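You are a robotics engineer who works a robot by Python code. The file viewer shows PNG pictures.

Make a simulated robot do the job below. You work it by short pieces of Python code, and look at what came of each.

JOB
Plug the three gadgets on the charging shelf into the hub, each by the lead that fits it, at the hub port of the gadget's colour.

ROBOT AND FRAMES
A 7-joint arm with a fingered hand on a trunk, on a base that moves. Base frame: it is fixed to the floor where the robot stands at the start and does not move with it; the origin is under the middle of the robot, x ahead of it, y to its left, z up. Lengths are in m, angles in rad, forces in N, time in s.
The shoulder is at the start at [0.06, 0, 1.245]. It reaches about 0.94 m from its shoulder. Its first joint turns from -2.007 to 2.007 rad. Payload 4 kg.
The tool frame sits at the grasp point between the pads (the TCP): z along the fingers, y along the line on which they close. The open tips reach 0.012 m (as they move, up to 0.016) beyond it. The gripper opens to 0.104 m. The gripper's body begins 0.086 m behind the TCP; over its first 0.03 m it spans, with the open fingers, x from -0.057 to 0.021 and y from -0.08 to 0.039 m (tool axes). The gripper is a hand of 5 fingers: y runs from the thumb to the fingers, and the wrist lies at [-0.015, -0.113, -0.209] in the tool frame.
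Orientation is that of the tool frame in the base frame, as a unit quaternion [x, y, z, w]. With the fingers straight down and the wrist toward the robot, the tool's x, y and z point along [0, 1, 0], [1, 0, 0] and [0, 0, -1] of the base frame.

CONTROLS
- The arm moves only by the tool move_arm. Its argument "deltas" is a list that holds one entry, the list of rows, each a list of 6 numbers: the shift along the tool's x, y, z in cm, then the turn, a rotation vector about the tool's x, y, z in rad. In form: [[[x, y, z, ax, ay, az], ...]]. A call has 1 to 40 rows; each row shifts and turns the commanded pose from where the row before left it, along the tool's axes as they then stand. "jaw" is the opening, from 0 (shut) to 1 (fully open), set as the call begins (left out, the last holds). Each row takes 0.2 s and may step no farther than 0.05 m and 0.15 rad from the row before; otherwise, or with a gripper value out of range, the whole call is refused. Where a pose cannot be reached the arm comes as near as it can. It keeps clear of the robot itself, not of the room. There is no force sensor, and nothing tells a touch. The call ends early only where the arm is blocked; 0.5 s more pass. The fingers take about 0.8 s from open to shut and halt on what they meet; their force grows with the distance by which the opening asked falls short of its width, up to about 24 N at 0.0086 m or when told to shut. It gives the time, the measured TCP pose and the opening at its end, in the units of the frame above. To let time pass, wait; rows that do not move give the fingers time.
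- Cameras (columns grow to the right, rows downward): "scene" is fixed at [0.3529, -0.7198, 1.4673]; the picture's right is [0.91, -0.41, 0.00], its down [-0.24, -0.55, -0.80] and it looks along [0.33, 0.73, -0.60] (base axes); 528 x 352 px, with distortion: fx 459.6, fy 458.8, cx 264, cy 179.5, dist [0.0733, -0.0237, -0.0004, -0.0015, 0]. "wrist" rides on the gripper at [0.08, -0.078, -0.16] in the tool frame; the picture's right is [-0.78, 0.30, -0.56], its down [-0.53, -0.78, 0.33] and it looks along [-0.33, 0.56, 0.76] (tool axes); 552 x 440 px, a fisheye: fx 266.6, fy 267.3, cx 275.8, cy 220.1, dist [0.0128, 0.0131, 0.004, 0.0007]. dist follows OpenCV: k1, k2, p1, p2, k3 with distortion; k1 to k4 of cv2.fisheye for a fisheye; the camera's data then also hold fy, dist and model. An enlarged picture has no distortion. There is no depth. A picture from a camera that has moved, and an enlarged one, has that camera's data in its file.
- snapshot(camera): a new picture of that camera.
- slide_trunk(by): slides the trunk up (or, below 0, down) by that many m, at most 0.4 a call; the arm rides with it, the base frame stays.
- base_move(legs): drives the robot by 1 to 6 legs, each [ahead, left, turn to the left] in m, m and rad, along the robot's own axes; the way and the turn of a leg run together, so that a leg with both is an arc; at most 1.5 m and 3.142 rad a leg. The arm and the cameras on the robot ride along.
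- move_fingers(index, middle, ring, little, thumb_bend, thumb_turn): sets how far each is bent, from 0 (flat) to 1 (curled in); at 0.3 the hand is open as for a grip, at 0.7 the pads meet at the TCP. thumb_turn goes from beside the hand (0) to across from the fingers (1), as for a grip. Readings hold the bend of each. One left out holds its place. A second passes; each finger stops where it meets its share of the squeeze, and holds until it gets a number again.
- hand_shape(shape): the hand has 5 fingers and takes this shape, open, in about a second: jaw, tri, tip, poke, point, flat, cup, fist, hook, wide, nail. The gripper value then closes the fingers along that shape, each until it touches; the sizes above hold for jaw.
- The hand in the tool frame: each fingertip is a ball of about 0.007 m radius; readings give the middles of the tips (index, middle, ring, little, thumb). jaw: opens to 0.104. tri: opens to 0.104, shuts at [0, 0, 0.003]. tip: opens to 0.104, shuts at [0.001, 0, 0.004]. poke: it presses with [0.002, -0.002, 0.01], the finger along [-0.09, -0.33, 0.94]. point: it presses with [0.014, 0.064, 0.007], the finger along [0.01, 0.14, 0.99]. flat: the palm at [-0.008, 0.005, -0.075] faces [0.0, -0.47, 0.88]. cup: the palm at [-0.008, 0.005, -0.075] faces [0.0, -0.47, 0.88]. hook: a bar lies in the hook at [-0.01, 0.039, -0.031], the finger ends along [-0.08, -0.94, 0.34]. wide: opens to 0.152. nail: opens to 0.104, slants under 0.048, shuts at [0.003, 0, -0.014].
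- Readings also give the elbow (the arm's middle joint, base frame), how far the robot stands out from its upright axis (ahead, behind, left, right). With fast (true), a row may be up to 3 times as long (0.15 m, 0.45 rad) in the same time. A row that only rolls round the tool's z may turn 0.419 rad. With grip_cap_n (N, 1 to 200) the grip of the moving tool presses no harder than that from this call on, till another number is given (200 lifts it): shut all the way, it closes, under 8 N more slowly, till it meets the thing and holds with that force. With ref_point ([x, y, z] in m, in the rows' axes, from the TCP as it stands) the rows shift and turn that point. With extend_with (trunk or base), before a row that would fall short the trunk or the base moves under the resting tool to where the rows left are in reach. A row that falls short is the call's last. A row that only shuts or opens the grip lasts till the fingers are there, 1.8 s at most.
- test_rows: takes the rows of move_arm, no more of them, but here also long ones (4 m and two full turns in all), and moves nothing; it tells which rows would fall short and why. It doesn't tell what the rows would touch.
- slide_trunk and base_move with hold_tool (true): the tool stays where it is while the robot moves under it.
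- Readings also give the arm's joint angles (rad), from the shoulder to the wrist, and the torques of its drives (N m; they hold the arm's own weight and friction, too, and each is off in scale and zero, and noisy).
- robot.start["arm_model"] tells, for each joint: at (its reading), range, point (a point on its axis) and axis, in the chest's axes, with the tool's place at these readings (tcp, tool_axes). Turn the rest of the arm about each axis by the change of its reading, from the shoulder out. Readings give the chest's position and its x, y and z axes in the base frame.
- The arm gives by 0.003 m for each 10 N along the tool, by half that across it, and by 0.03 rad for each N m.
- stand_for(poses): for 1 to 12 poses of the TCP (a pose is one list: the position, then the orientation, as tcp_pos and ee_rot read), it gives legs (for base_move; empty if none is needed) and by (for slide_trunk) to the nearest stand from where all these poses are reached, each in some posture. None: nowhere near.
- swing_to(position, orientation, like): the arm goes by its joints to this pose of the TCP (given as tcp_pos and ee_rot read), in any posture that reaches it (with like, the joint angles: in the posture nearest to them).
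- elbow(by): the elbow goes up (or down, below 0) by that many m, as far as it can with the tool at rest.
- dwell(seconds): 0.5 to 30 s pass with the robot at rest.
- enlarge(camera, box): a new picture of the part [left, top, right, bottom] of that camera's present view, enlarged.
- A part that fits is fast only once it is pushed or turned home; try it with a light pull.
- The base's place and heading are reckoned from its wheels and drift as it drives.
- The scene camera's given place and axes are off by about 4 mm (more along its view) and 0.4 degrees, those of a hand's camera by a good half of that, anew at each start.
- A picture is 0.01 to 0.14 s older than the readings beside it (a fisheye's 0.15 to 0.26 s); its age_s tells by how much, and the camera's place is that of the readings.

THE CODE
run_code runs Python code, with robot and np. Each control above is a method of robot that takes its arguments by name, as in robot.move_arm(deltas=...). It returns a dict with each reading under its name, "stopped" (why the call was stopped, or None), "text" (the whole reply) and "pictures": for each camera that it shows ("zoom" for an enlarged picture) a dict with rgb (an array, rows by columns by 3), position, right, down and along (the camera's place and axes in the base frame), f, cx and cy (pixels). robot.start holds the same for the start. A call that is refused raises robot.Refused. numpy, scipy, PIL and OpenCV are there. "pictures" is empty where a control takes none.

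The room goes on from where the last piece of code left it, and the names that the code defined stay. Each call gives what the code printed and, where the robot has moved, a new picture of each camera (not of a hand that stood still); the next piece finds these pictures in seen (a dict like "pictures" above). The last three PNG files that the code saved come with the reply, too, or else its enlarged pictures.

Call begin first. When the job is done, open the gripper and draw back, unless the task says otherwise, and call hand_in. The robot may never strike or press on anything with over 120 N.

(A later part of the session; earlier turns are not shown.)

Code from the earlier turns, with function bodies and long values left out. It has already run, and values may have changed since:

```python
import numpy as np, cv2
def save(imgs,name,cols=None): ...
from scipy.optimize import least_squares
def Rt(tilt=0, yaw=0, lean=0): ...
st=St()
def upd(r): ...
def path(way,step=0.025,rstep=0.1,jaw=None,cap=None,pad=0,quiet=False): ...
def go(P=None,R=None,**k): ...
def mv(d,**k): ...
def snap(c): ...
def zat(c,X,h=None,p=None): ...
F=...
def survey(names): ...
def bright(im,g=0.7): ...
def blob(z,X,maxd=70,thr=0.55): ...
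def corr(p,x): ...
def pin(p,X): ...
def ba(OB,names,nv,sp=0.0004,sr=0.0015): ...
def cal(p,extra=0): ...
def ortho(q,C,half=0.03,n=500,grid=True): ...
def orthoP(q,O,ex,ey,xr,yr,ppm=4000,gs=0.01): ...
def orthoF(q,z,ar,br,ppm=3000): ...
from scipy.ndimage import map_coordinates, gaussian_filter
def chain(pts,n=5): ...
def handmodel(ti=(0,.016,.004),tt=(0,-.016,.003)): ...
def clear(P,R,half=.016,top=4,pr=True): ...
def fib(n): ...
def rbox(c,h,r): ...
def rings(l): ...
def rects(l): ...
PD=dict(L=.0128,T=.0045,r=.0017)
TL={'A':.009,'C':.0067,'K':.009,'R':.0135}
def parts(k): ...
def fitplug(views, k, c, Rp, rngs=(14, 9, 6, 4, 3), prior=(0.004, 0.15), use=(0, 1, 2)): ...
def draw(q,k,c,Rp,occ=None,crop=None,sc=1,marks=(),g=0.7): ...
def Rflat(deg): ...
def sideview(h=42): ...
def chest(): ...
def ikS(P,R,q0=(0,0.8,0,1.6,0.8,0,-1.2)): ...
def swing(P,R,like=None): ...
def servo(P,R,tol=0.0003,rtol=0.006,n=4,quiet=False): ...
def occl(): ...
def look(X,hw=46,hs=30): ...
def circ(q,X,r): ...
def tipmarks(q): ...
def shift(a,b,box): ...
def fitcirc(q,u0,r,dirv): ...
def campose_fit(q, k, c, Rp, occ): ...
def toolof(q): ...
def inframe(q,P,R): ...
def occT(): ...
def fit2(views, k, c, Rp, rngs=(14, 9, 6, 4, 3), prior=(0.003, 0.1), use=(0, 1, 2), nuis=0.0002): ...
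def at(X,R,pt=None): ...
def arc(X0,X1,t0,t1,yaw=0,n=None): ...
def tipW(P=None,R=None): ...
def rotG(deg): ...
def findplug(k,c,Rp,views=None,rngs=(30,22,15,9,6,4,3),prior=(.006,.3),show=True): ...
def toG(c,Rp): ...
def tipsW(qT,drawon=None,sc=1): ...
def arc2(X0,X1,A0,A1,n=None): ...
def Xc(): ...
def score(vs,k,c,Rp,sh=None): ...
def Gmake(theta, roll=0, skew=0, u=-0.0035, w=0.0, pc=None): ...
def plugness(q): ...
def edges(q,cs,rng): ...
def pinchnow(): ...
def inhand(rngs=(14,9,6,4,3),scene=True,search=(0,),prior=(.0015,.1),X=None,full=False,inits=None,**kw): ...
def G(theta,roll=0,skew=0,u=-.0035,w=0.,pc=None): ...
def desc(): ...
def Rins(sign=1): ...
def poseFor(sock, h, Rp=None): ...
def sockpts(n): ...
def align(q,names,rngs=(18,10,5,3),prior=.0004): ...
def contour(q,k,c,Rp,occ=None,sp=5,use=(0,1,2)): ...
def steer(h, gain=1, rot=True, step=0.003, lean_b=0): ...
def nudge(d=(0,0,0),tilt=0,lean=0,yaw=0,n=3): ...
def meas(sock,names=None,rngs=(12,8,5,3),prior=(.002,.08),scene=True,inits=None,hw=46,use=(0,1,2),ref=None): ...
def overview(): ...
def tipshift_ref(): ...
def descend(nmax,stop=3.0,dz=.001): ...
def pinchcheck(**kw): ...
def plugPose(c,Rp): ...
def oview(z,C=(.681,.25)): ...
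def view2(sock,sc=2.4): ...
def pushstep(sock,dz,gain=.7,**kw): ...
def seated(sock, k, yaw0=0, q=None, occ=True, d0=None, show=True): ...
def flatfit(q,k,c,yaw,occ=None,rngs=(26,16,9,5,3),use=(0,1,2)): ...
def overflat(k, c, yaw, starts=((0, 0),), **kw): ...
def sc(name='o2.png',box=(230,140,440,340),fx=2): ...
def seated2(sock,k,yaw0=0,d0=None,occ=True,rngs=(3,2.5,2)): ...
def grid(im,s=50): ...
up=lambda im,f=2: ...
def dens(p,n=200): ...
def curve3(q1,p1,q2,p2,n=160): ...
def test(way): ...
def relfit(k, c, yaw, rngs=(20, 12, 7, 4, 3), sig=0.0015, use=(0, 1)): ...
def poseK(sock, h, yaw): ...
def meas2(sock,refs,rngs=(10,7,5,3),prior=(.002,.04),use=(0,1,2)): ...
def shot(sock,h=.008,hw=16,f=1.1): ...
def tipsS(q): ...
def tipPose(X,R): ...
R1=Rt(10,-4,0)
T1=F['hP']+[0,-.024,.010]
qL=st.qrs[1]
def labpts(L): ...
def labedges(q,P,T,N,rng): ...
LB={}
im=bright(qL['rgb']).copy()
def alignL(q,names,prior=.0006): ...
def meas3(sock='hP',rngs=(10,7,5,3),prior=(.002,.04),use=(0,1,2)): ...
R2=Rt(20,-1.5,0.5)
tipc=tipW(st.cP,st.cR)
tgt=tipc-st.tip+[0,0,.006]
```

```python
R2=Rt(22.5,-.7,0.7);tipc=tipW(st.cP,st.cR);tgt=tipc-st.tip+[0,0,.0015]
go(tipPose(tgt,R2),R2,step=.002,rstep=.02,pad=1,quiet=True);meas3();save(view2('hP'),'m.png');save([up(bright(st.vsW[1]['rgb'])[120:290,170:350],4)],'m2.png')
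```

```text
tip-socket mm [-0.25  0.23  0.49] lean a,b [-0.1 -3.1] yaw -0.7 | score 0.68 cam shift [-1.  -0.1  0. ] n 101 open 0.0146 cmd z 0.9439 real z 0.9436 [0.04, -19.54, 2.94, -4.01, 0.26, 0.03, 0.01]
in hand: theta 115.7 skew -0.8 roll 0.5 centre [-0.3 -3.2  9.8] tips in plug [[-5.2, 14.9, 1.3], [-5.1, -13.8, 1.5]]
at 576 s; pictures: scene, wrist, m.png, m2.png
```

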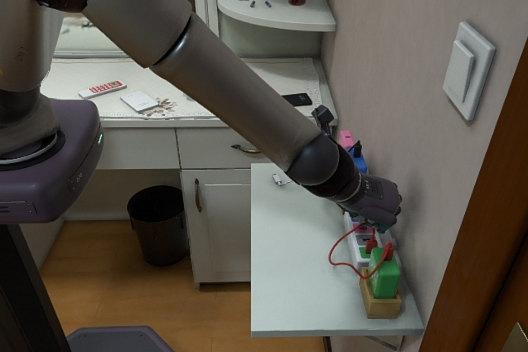

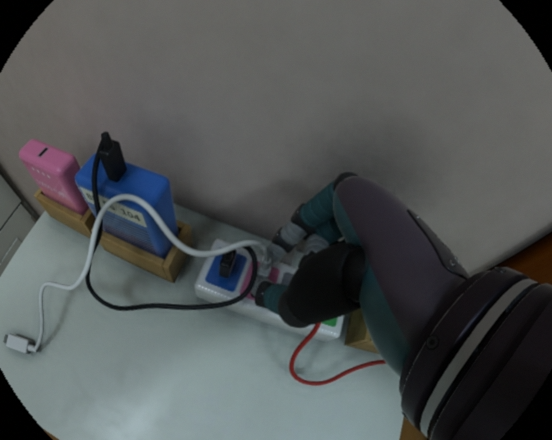

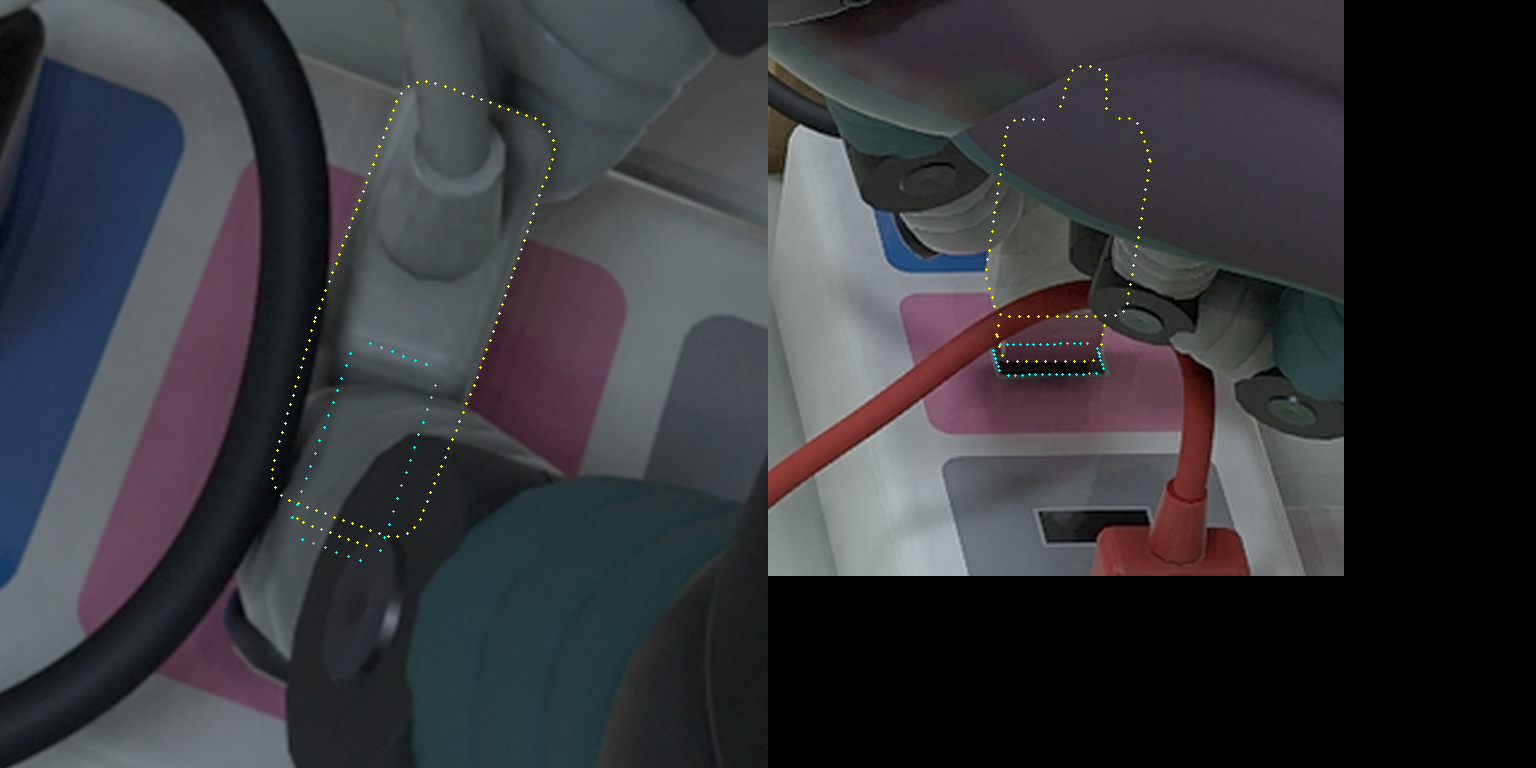

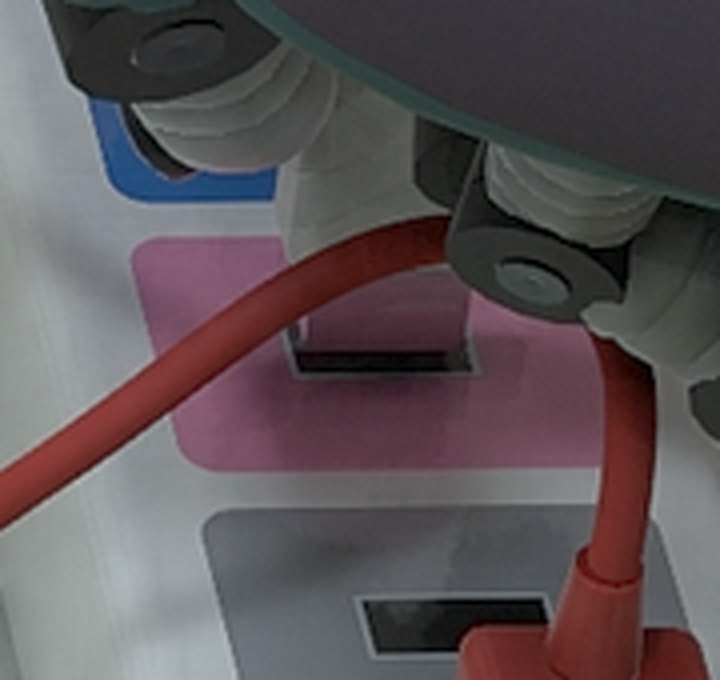

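```python
st.zmin=F['hP'][2]-.0005
cr=lambda: up(bright(cal(zat('scene',F['hP']+[0,0,.012],30))['rgb'])[110:280,170:350],3)
nudge((.1,-.3,-2.5),n=4);meas3();a=cr();save(view2('hP'),'m0.png')
nudge((0,-.4,-2.0),n=4);meas3();b=cr();save(view2('hP'),'m.png');save([a,b],'m2.png')
```

```text
tip-socket mm [-0.75 -2.51  0.69] lean a,b [ 0.4 -8.5] yaw 2.8 | score 0.60 cam shift [-0.5 -0.6  1.2] n 103 open 0.0147 cmd z 0.9414 real z 0.9418 [0.17, -19.22, 2.61, -3.89, 0.21, 0.04, 0.0]
in hand: theta 121.0 skew -0.2 roll 3.9 centre [-0.6 -3.9  7.6] tips in plug [[-3.2, 15.7, 1.3], [-3.8, -13.3, -0.3]]
tip-socket mm [-0.95 -3.45  1.31] lean a,b [ 1.1 -8.9] yaw 2.4 | score 0.57 cam shift [-0.2 -1.1  1.2] n 102 open 0.0115 cmd z 0.9394 real z 0.9405 [0.37, -18.27, 2.4, -3.3, 0.08, 0.01, -0.05]
in hand: theta 121.6 skew 0.5 roll 3.5 centre [-0.2 -4.3  5.8] tips in plug [[-1.6, 16.3, -0.1], [-2.6, -11.4, 0.8]]
at 579 s; pictures: scene, wrist, m0.png, m.png, m2.png
```

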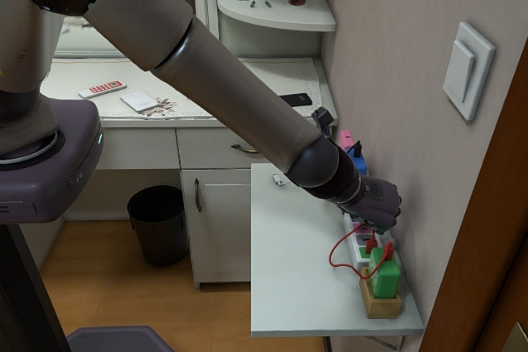

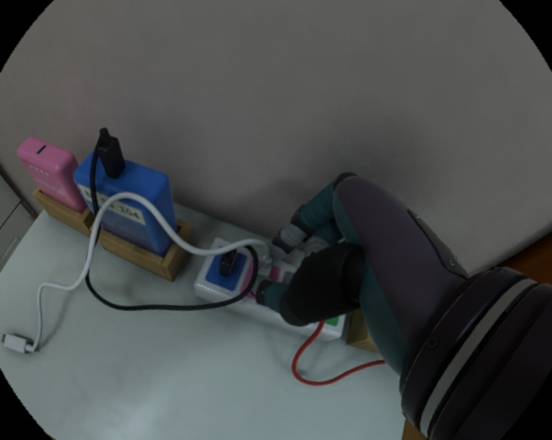

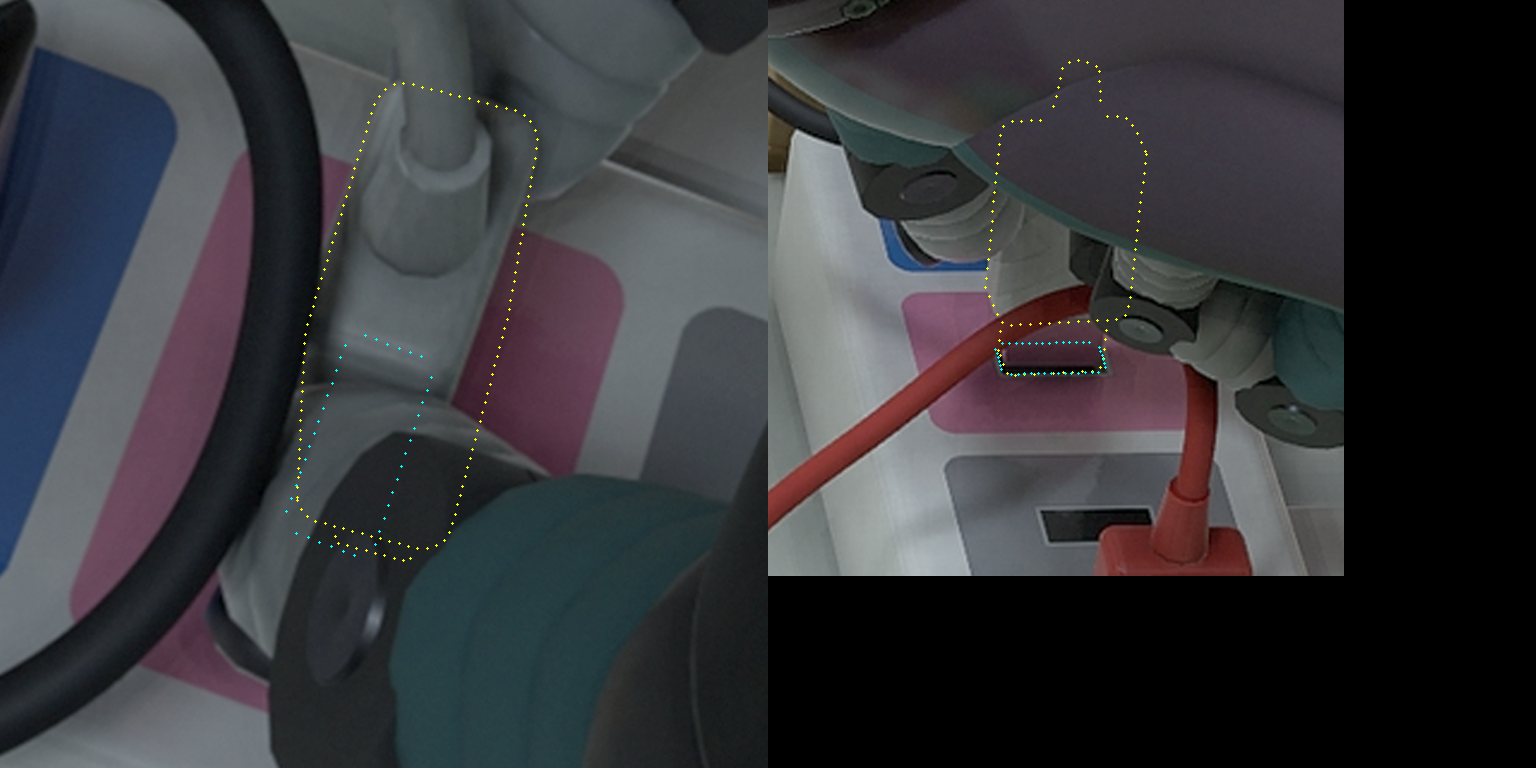

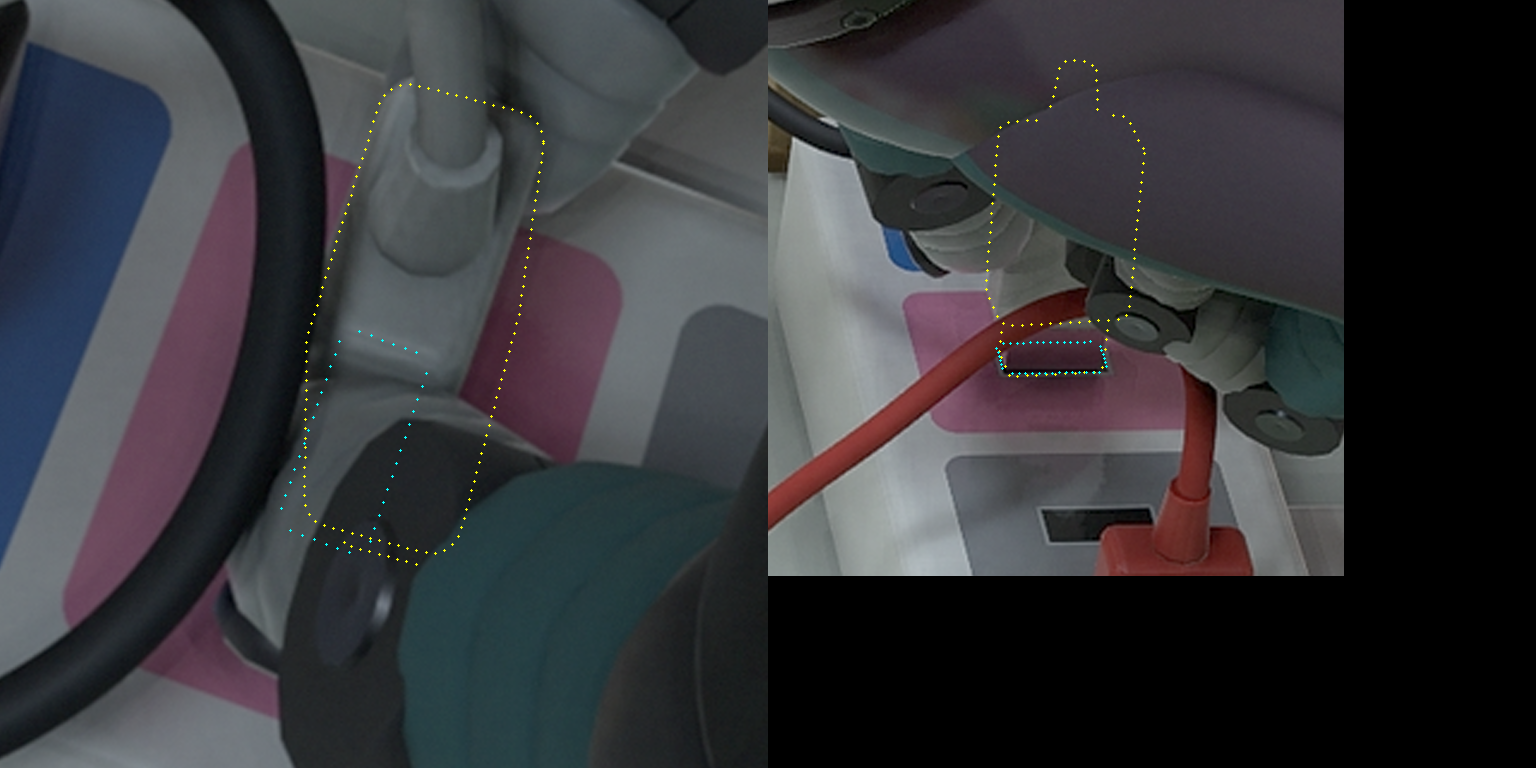

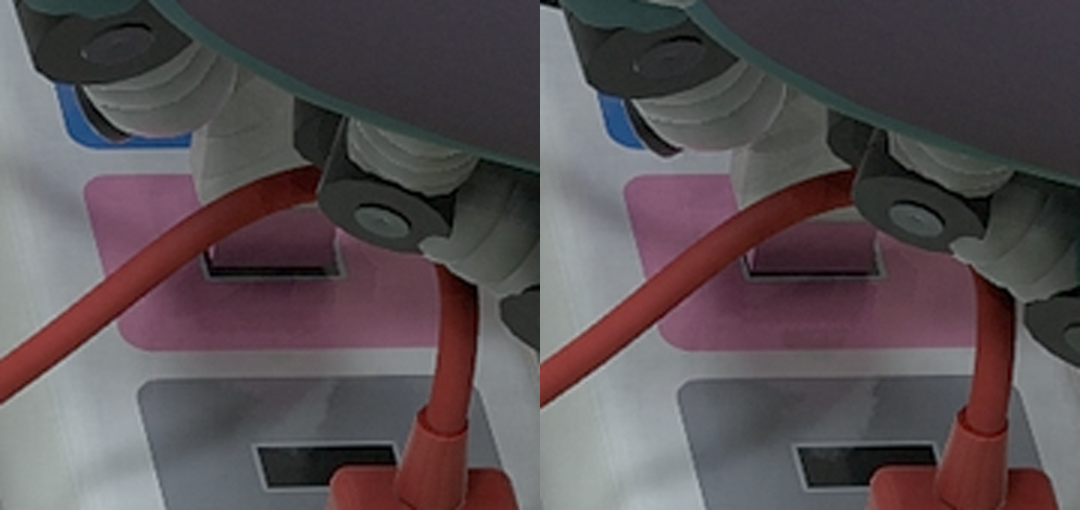

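```python
st.gc,st.gR=G(116,roll=.5,skew=-.8,u=-.0042,w=.0013);st.gc=st.gc+[0,-.0007,0]
nudge((0,-.4,-2.0),tilt=-3,n=4);meas3(use=(0,2),rngs=(6,4,3),prior=(.001,.02));a=cr();save(view2('hP'),'m0.png')
nudge((0,-.4,-1.8),tilt=-4,n=4);meas3(use=(0,2),rngs=(6,4,3),prior=(.001,.02));b=cr();save(view2('hP'),'m.png');save([a,b],'m2.png')
```

```text
tip-socket mm [-0.21 -1.41 -1.68] lean a,b [-0.3 -4.1] yaw 0.5 | score 0.58 cam shift [-0.3 -0.4  0.2] n 97 open 0.0115 cmd z 0.9375 real z 0.9396 [0.6, -17.57, 1.41, -3.09, -0.07, -0.08, -0.07]
in hand: theta 113.5 skew -1.1 roll 1.6 centre [ 0.4 -3.1  7.9] tips in plug [[-3.6, 15.0, 0.4], [-4.2, -12.7, 2.1]]
tip-socket mm [-0.34 -1.04 -2.94] lean a,b [-0.6 -1.7] yaw -1.0 | score 0.67 cam shift [-0.1 -0.8  0.9] n 99 open 0.0116 cmd z 0.9358 real z 0.9387 [0.71, -16.32, 1.04, -2.35, -0.2, -0.09, -0.14]
in hand: theta 107.3 skew -1.6 roll -0.0 centre [ 0.7 -2.9  8.1] tips in plug [[-3.8, 14.7, 0.0], [-4.4, -12.9, 2.4]]
at 583 s; pictures: scene, wrist, m0.png, m.png, m2.png
```

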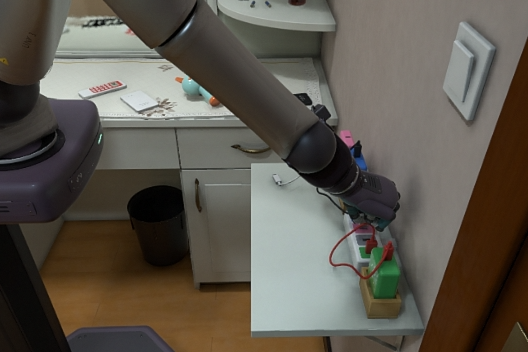

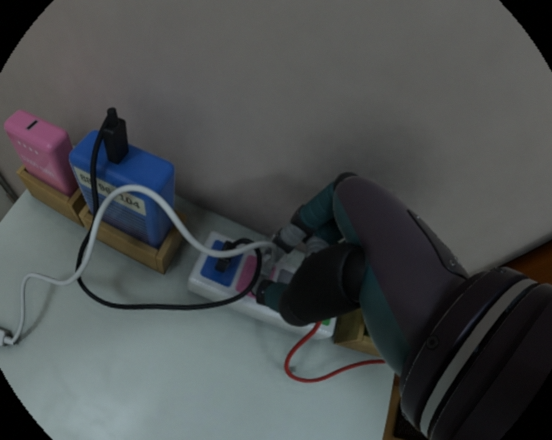

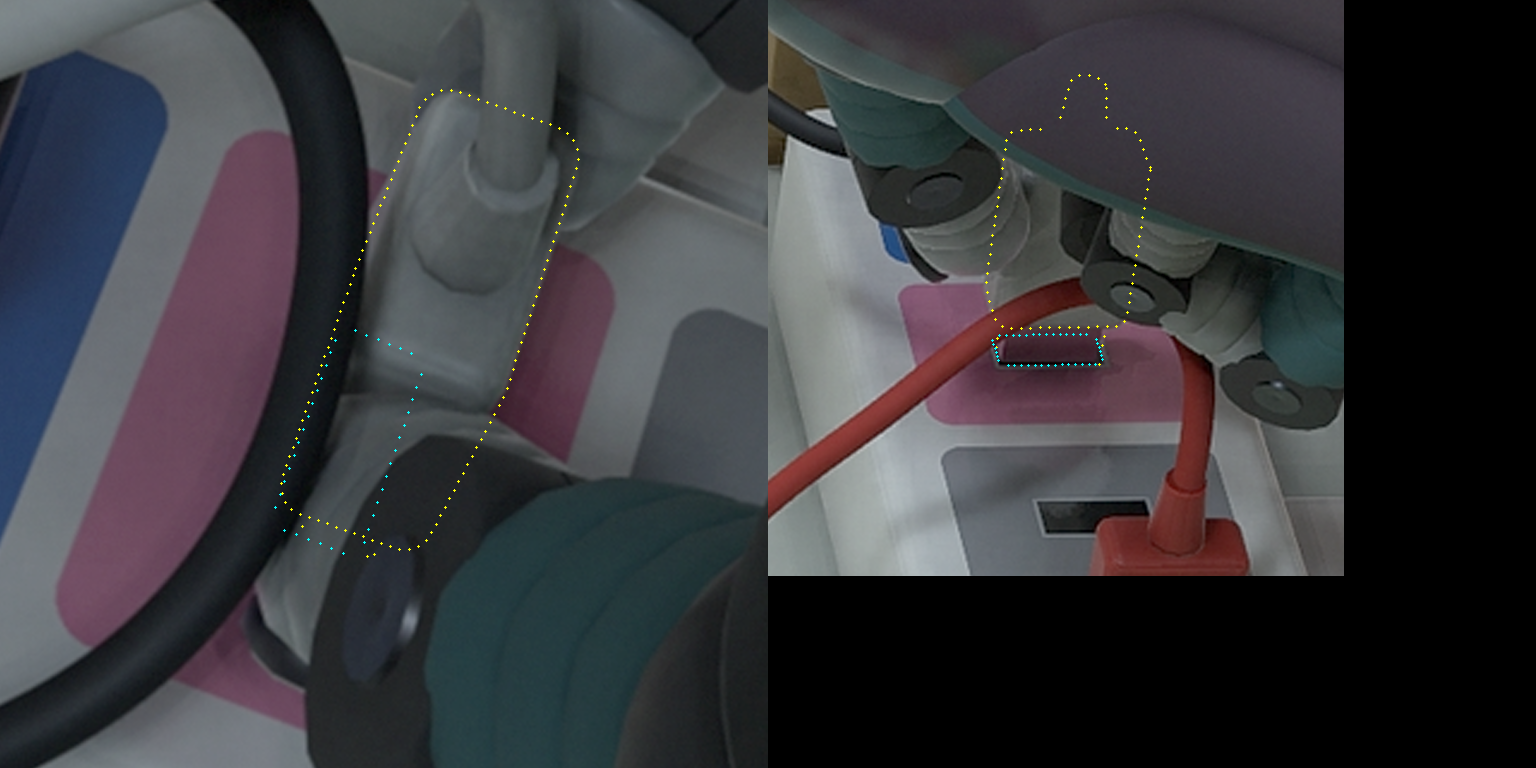

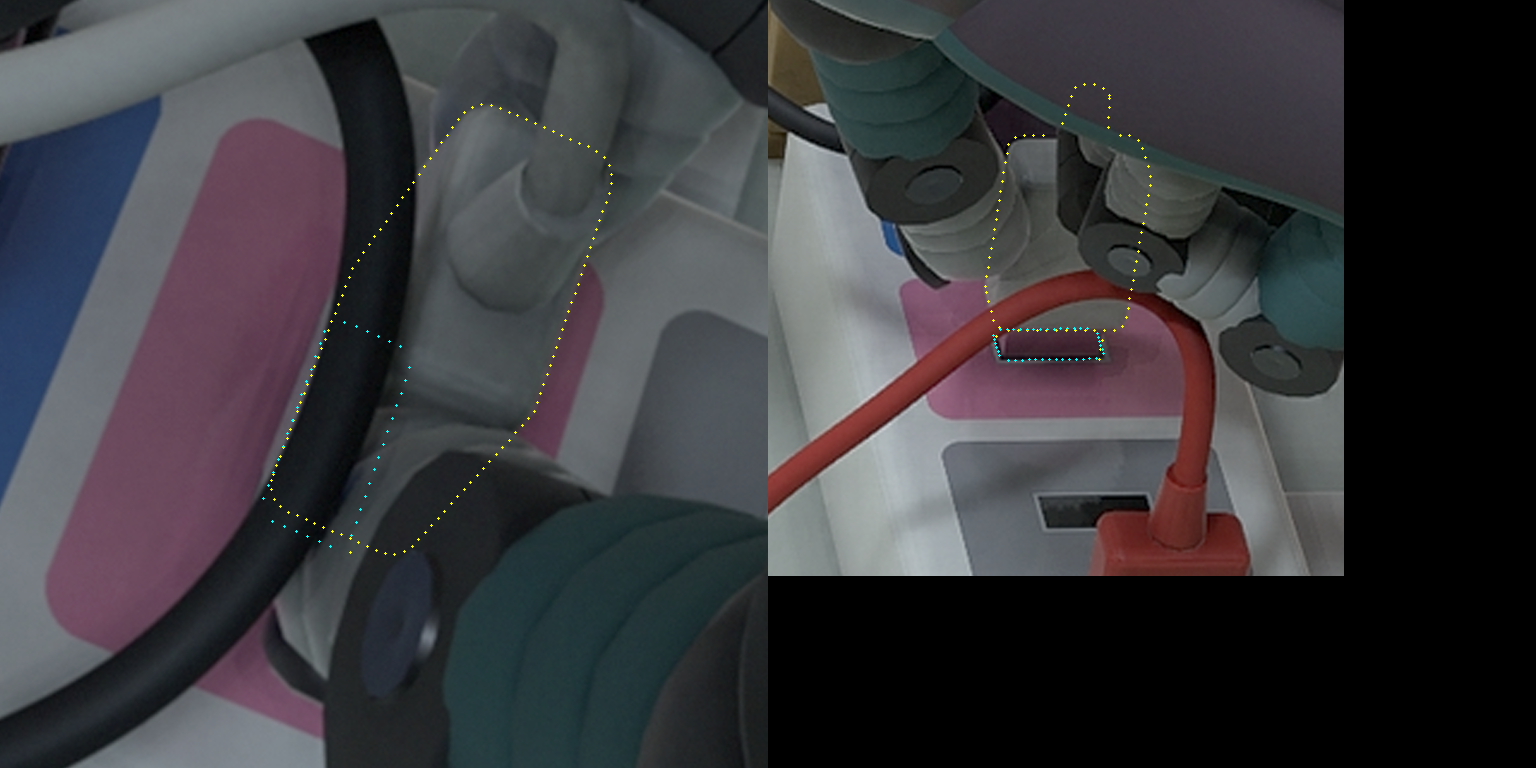

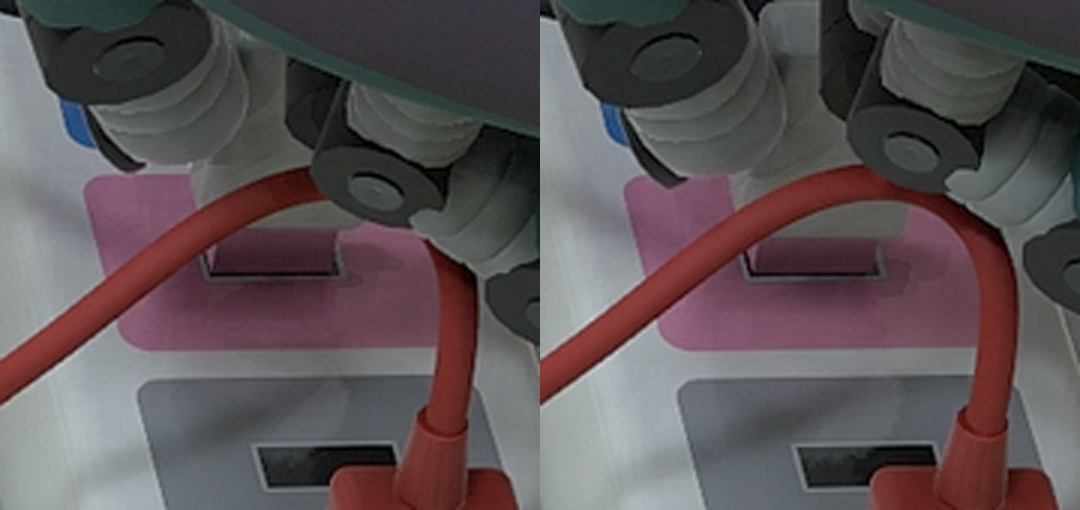

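```python
go(cap=11,jaw=0,pad=1,quiet=True)
nudge((0,-.3,-2.0),tilt=-4,n=4);meas3(use=(0,2),rngs=(6,4,3),prior=(.001,.02));a=cr();save(view2('hP'),'m0.png')
nudge((0,-.2,-2.0),tilt=-2,n=4);meas3(use=(0,2),rngs=(8,6,4,3),prior=(.001,.02));b=cr();save(view2('hP'),'m.png');save([a,b],'m2.png')
```

```text
tip-socket mm [-0.17 -0.11 -3.96] lean a,b [ 0.3 -2.5] yaw -0.1 | score 0.77 cam shift [-0.2 -0.9  1. ] n 103 open 0.012 cmd z 0.9339 real z 0.9376 [0.57, -15.4, 0.43, -2.25, -0.19, -0.15, -0.15]
in hand: theta 104.2 skew -1.0 roll 1.0 centre [ 1.5 -3.   8. ] tips in plug [[-3.4, 13.6, 1.0], [-4.3, -12.8, 2.6]]
tip-socket mm [ 0.12 -0.01 -4.74] lean a,b [-1.1 -1. ] yaw 0.1 | score 0.78 cam shift [ 0.4 -1.   1.2] n 98 open 0.0121 cmd z 0.9320 real z 0.9364 [0.75, -14.66, 0.52, -2.48, -0.23, -0.29, -0.18]
in hand: theta 100.5 skew -2.4 roll 1.0 centre [ 1.8 -3.3  7.5] tips in plug [[-3.3, 13.8, 1.0], [-3.6, -12.6, 2.5]]
at 587 s; pictures: scene, wrist, m0.png, m.png, m2.png
```

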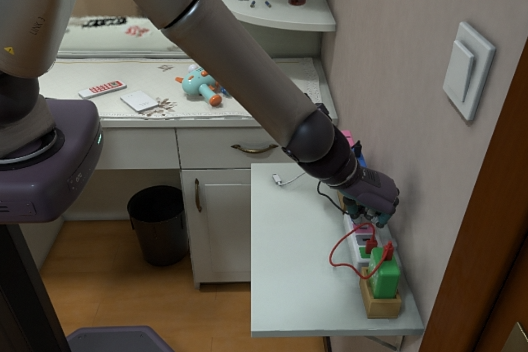

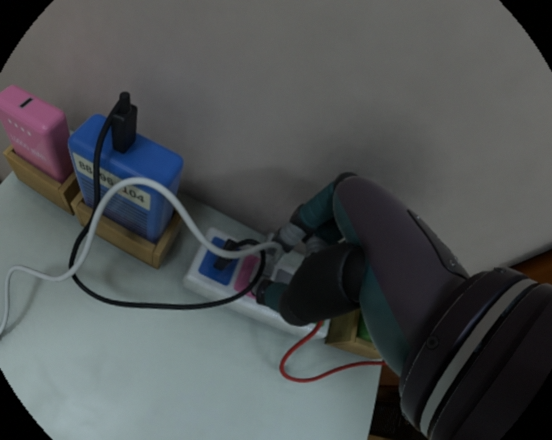

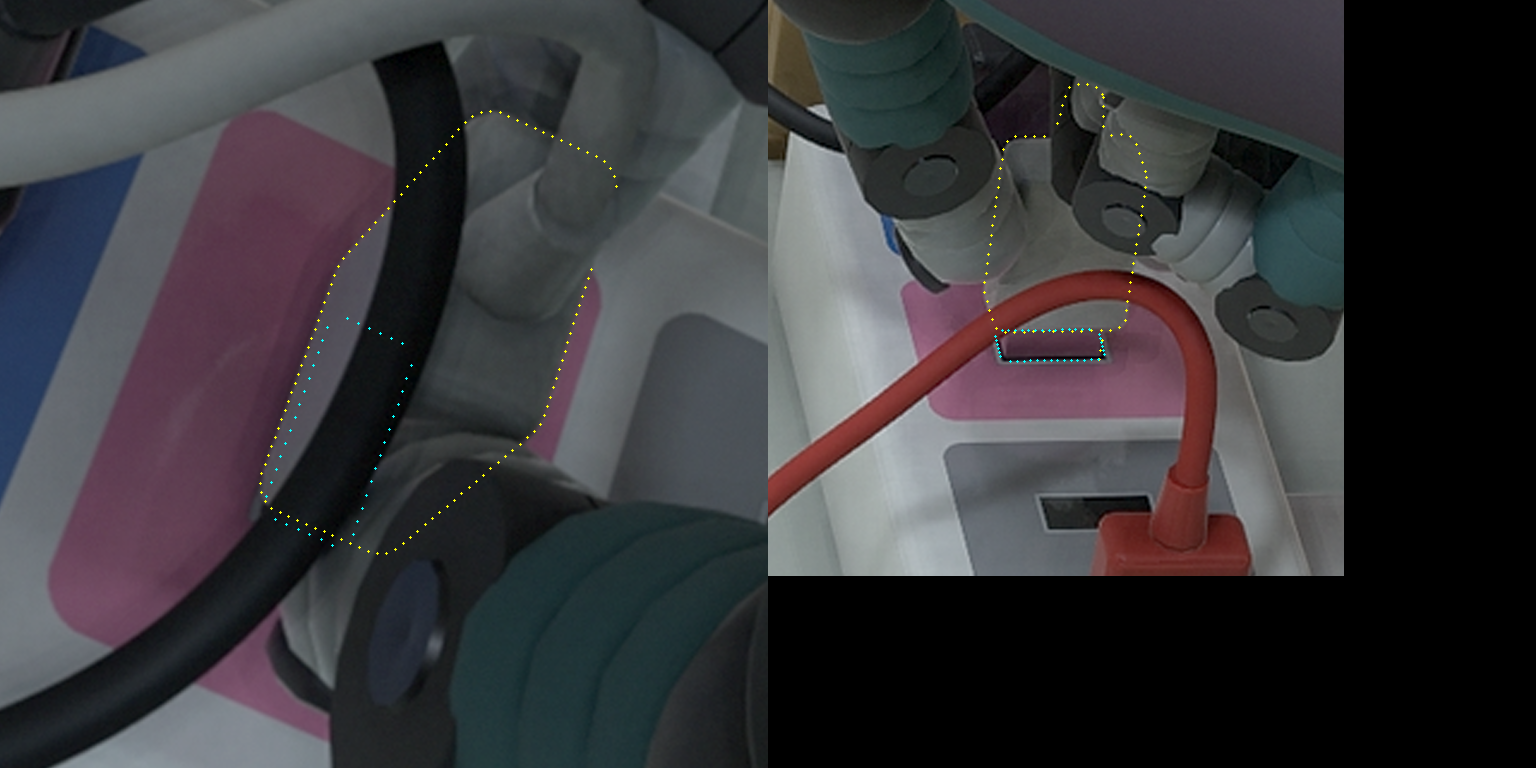

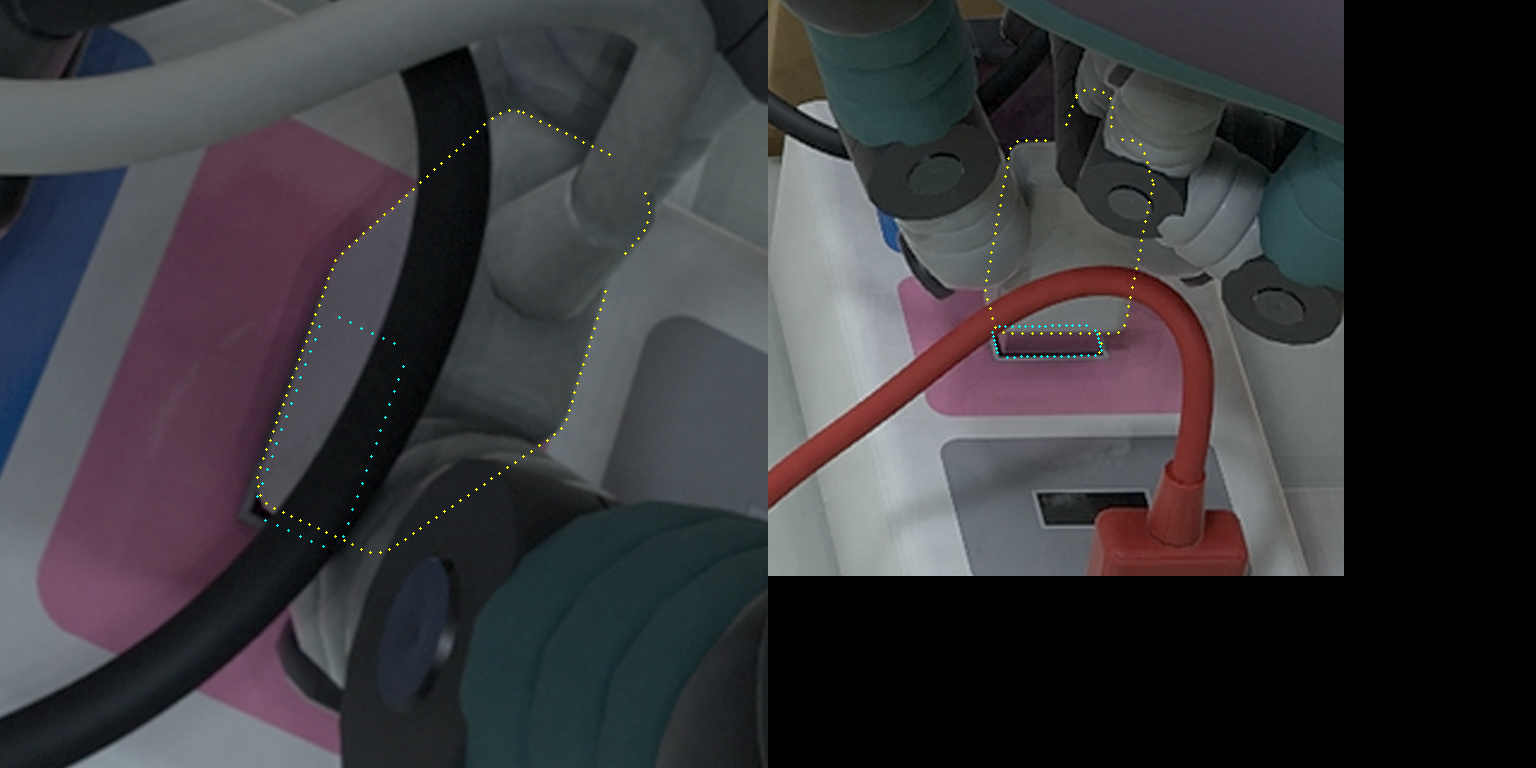

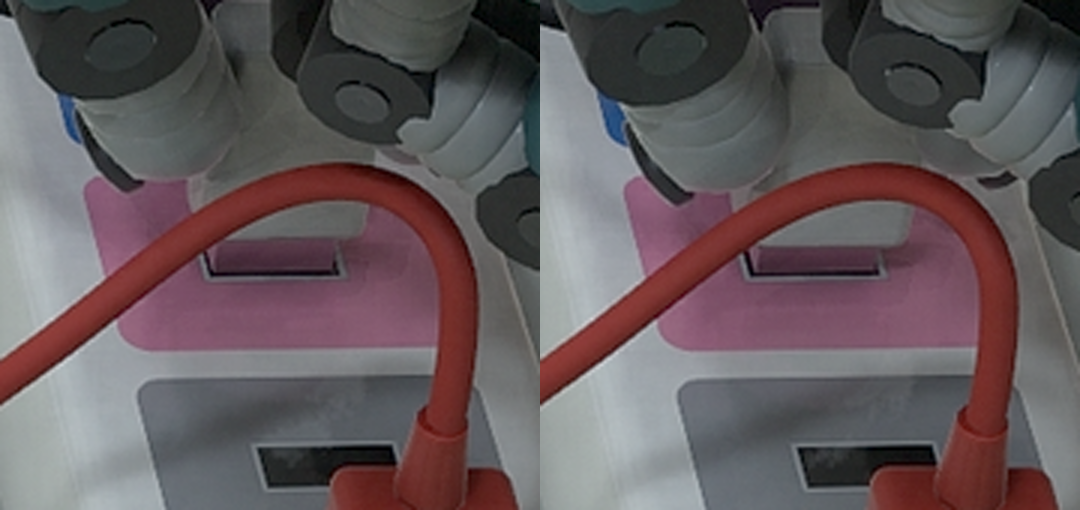

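```python
ims=[]
for i in range(3):
    nudge((-.1,0,-2.0),n=4);meas3(use=(0,2),rngs=(8,6,4,3),prior=(.001,.02));ims.append(cr())
    if st.tip[2]<-.0085: break
save(view2('hP'),'m.png');save(ims,'m2.png')
```

```text
tip-socket mm [ 0.27 -0.27 -7.88] lean a,b [-1.  -3.4] yaw 0.4 | score 0.79 cam shift [-0.8  0.  -0.1] n 102 open 0.0121 cmd z 0.9300 real z 0.9336 [0.52, -15.33, 0.61, -3.07, -0.15, -0.34, -0.12]
in hand: theta 102.8 skew -2.4 roll 1.3 centre [ 1.6 -3.3  7.8] tips in plug [[-3.6, 13.8, 1.0], [-3.9, -12.6, 2.5]]
tip-socket mm [-0.03  0.02 -8.61] lean a,b [-0.5 -0.5] yaw 1.6 | score 0.73 cam shift [ 1.  -0.5  0.5] n 91 open 0.0122 cmd z 0.9280 real z 0.9323 [0.61, -14.03, 0.26, -1.84, -0.21, -0.14, -0.13]
in hand: theta 99.9 skew -1.9 roll 2.5 centre [ 1.7 -3.2  7.3] tips in plug [[-3.0, 13.7, 1.1], [-3.6, -12.7, 2.0]]
at 590 s; pictures: scene, wrist, m.png, m2.png
```

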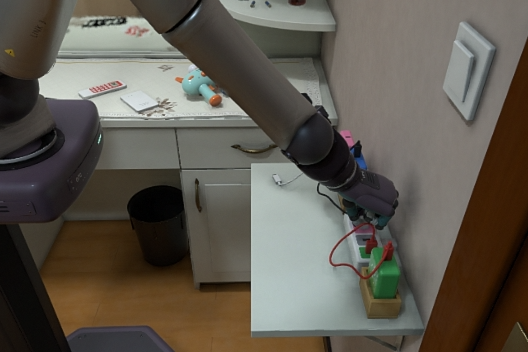

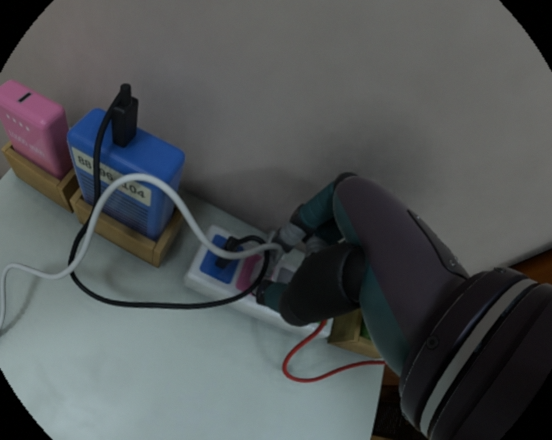

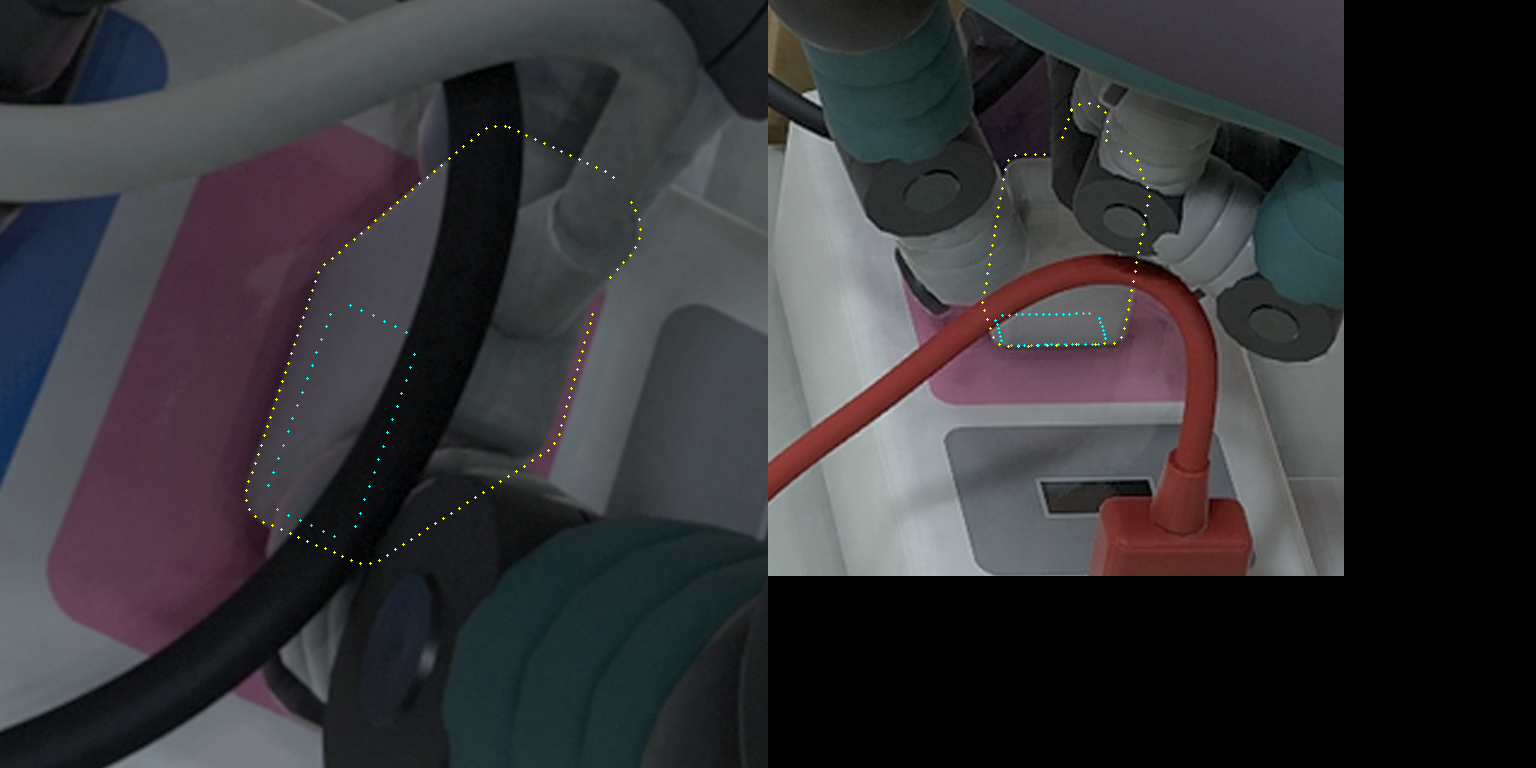

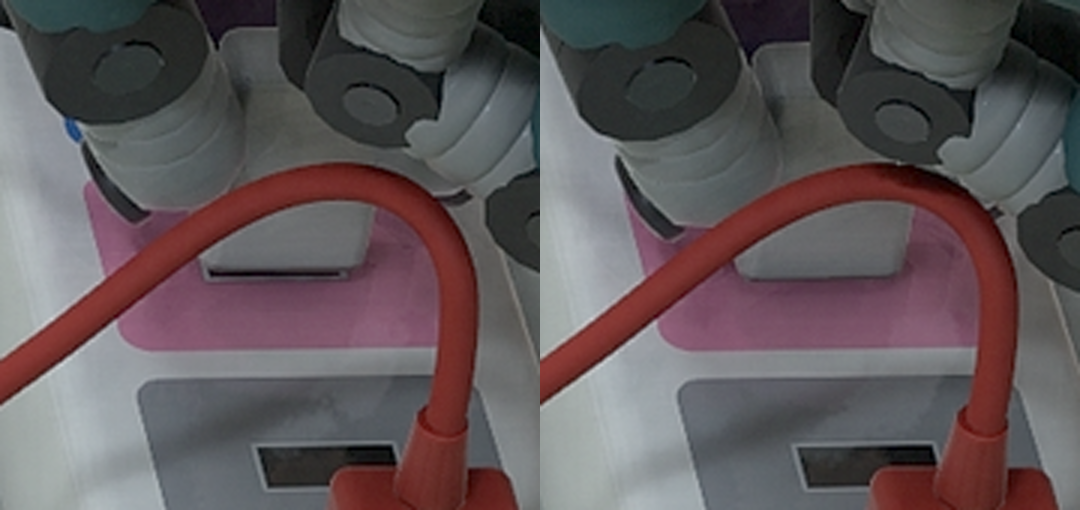

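```python
ims=[]
for d in(-1.5,-1.2,7,3):
    nudge((0,0,d),n=4);meas3(use=(0,2),rngs=(6,4,3),prior=(.001,.02));ims.append(cr())
save(ims,'m2.png',2)
```

```text
tip-socket mm [ 0.    0.05 -8.55] lean a,b [-0.2  0.1] yaw 1.3 | score 0.80 cam shift [ 1.  -0.4  0.5] n 82 open 0.0122 cmd z 0.9265 real z 0.9320 [0.57, -13.05, 0.02, -1.51, -0.26, -0.13, -0.19]
in hand: theta 99.3 skew -1.6 roll 2.2 centre [ 1.8 -3.2  6.9] tips in plug [[-2.5, 13.8, 1.1], [-3.3, -12.6, 2.0]]
tip-socket mm [ 0.1   0.09 -8.62] lean a,b [0.  0.1] yaw 1.2 | score 0.82 cam shift [ 1.1 -0.5  0.5] n 84 open 0.0122 cmd z 0.9253 real z 0.9319 [0.74, -12.64, -0.2, -1.27, -0.3, -0.15, -0.21]
in hand: theta 99.3 skew -1.4 roll 2.1 centre [ 1.9 -3.2  6.9] tips in plug [[-2.5, 13.8, 1.2], [-3.3, -12.6, 2.2]]
tip-socket mm [ 0.03  0.05 -8.61] lean a,b [-0.   0.2] yaw 1.3 | score 0.79 cam shift [-0.4 -0.1 -0.7] n 84 open 0.0121 cmd z 0.9323 real z 0.9333 [1.02, -17.88, 1.33, -2.86, -0.13, -0.04, -0.06]
in hand: theta 99.2 skew -1.3 roll 2.3 centre [ 1.5 -3.   8.2] tips in plug [[-3.7, 14.1, 1.2], [-4.7, -12.9, 1.9]]
tip-socket mm [-0.27  0.14 -8.46] lean a,b [-1.3  0.4] yaw 0.9 | score 0.78 cam shift [-0.3 -1.5  0.3] n 92 open 0.0101 cmd z 0.9353 real z 0.9346 [1.33, -19.96, 1.36, -5.26, -0.06, -0.31, -0.02]
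in hand: theta 99.1 skew -2.5 roll 1.9 centre [ 0.8 -2.8  9.3] tips in plug [[-5.0, 14.2, 2.2], [-5.6, -13.2, 1.4]]
at 596 s; pictures: scene, wrist, m2.png
```

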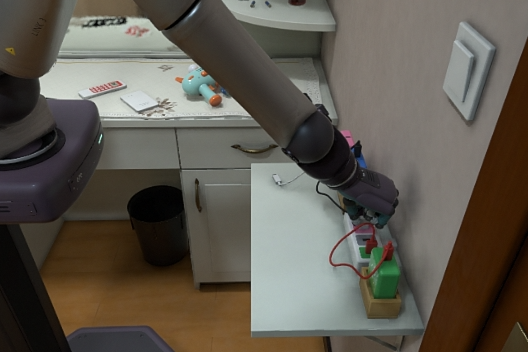

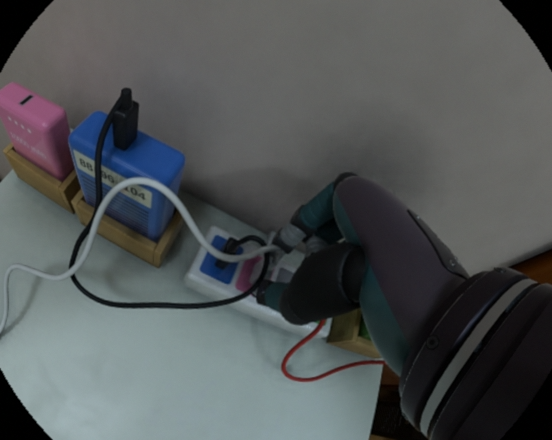

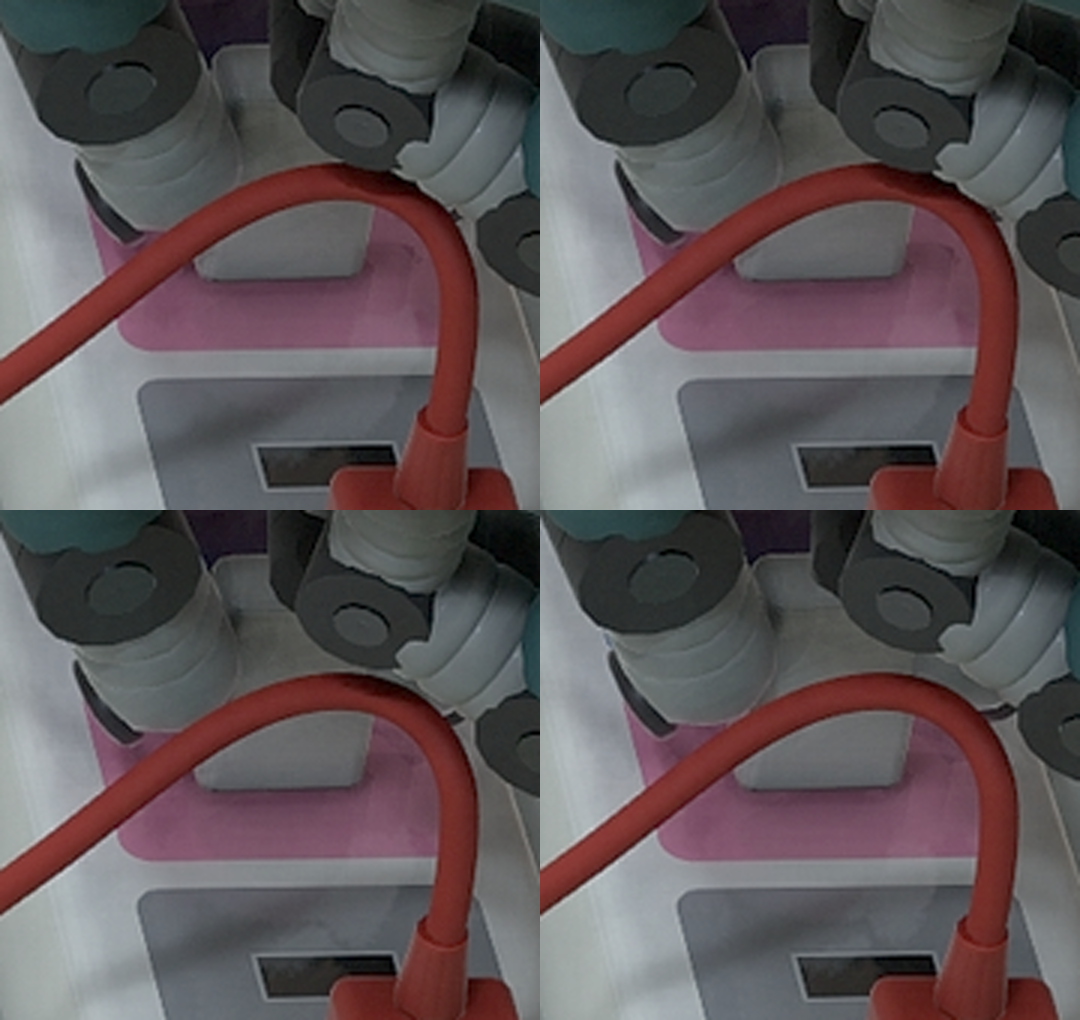

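```python
nudge((0,0,-2),n=3);go(jaw=.27,pad=4,quiet=True);st.zmin=None
mv([0,-.005,.03],step=.005,quiet=True);mv([-.005,-.012,.06],step=.01,quiet=True)
path([([.75,.06,1.09],Rt(0)),([.67,.17,1.07],Rt(0))],step=.02,pad=2);upd(robot.dwell(seconds=1));print(st.r['elbow'])
a=seated2('hP','A',occ=False);st.col='black';b=seated2('hB','A',occ=False,d0=.0088);st.col='white';save([a,b],'m0.png');sc()
qw=cal(zat('wrist',[.655,.23,.885],46));save([ortho(qw,[.655,.225,.8885],.045,800),up(bright(cal(zat('scene',[.665,.22,.89],30))['rgb']),2)],'m.png')
```

```text
P [0.6691 0.17   1.0689] err mm [-0.9  0.  -1.1] rot deg [ 0.06 -0.32  0.06] open 0.0283 q [-0.574, 0.243, -0.487, 2.091, 0.171, 0.188, -0.024]
[0.3309, 0.0278, 1.5103]
hP: depth 8.77 of 9.0 mm, yaw 4.3, lean [0.5 0.6]
hB: depth 9.68 of 9.0 mm, yaw 1.1, lean [0.  0.2]
at 608 s; pictures: scene, wrist, m0.png, o2.png
```

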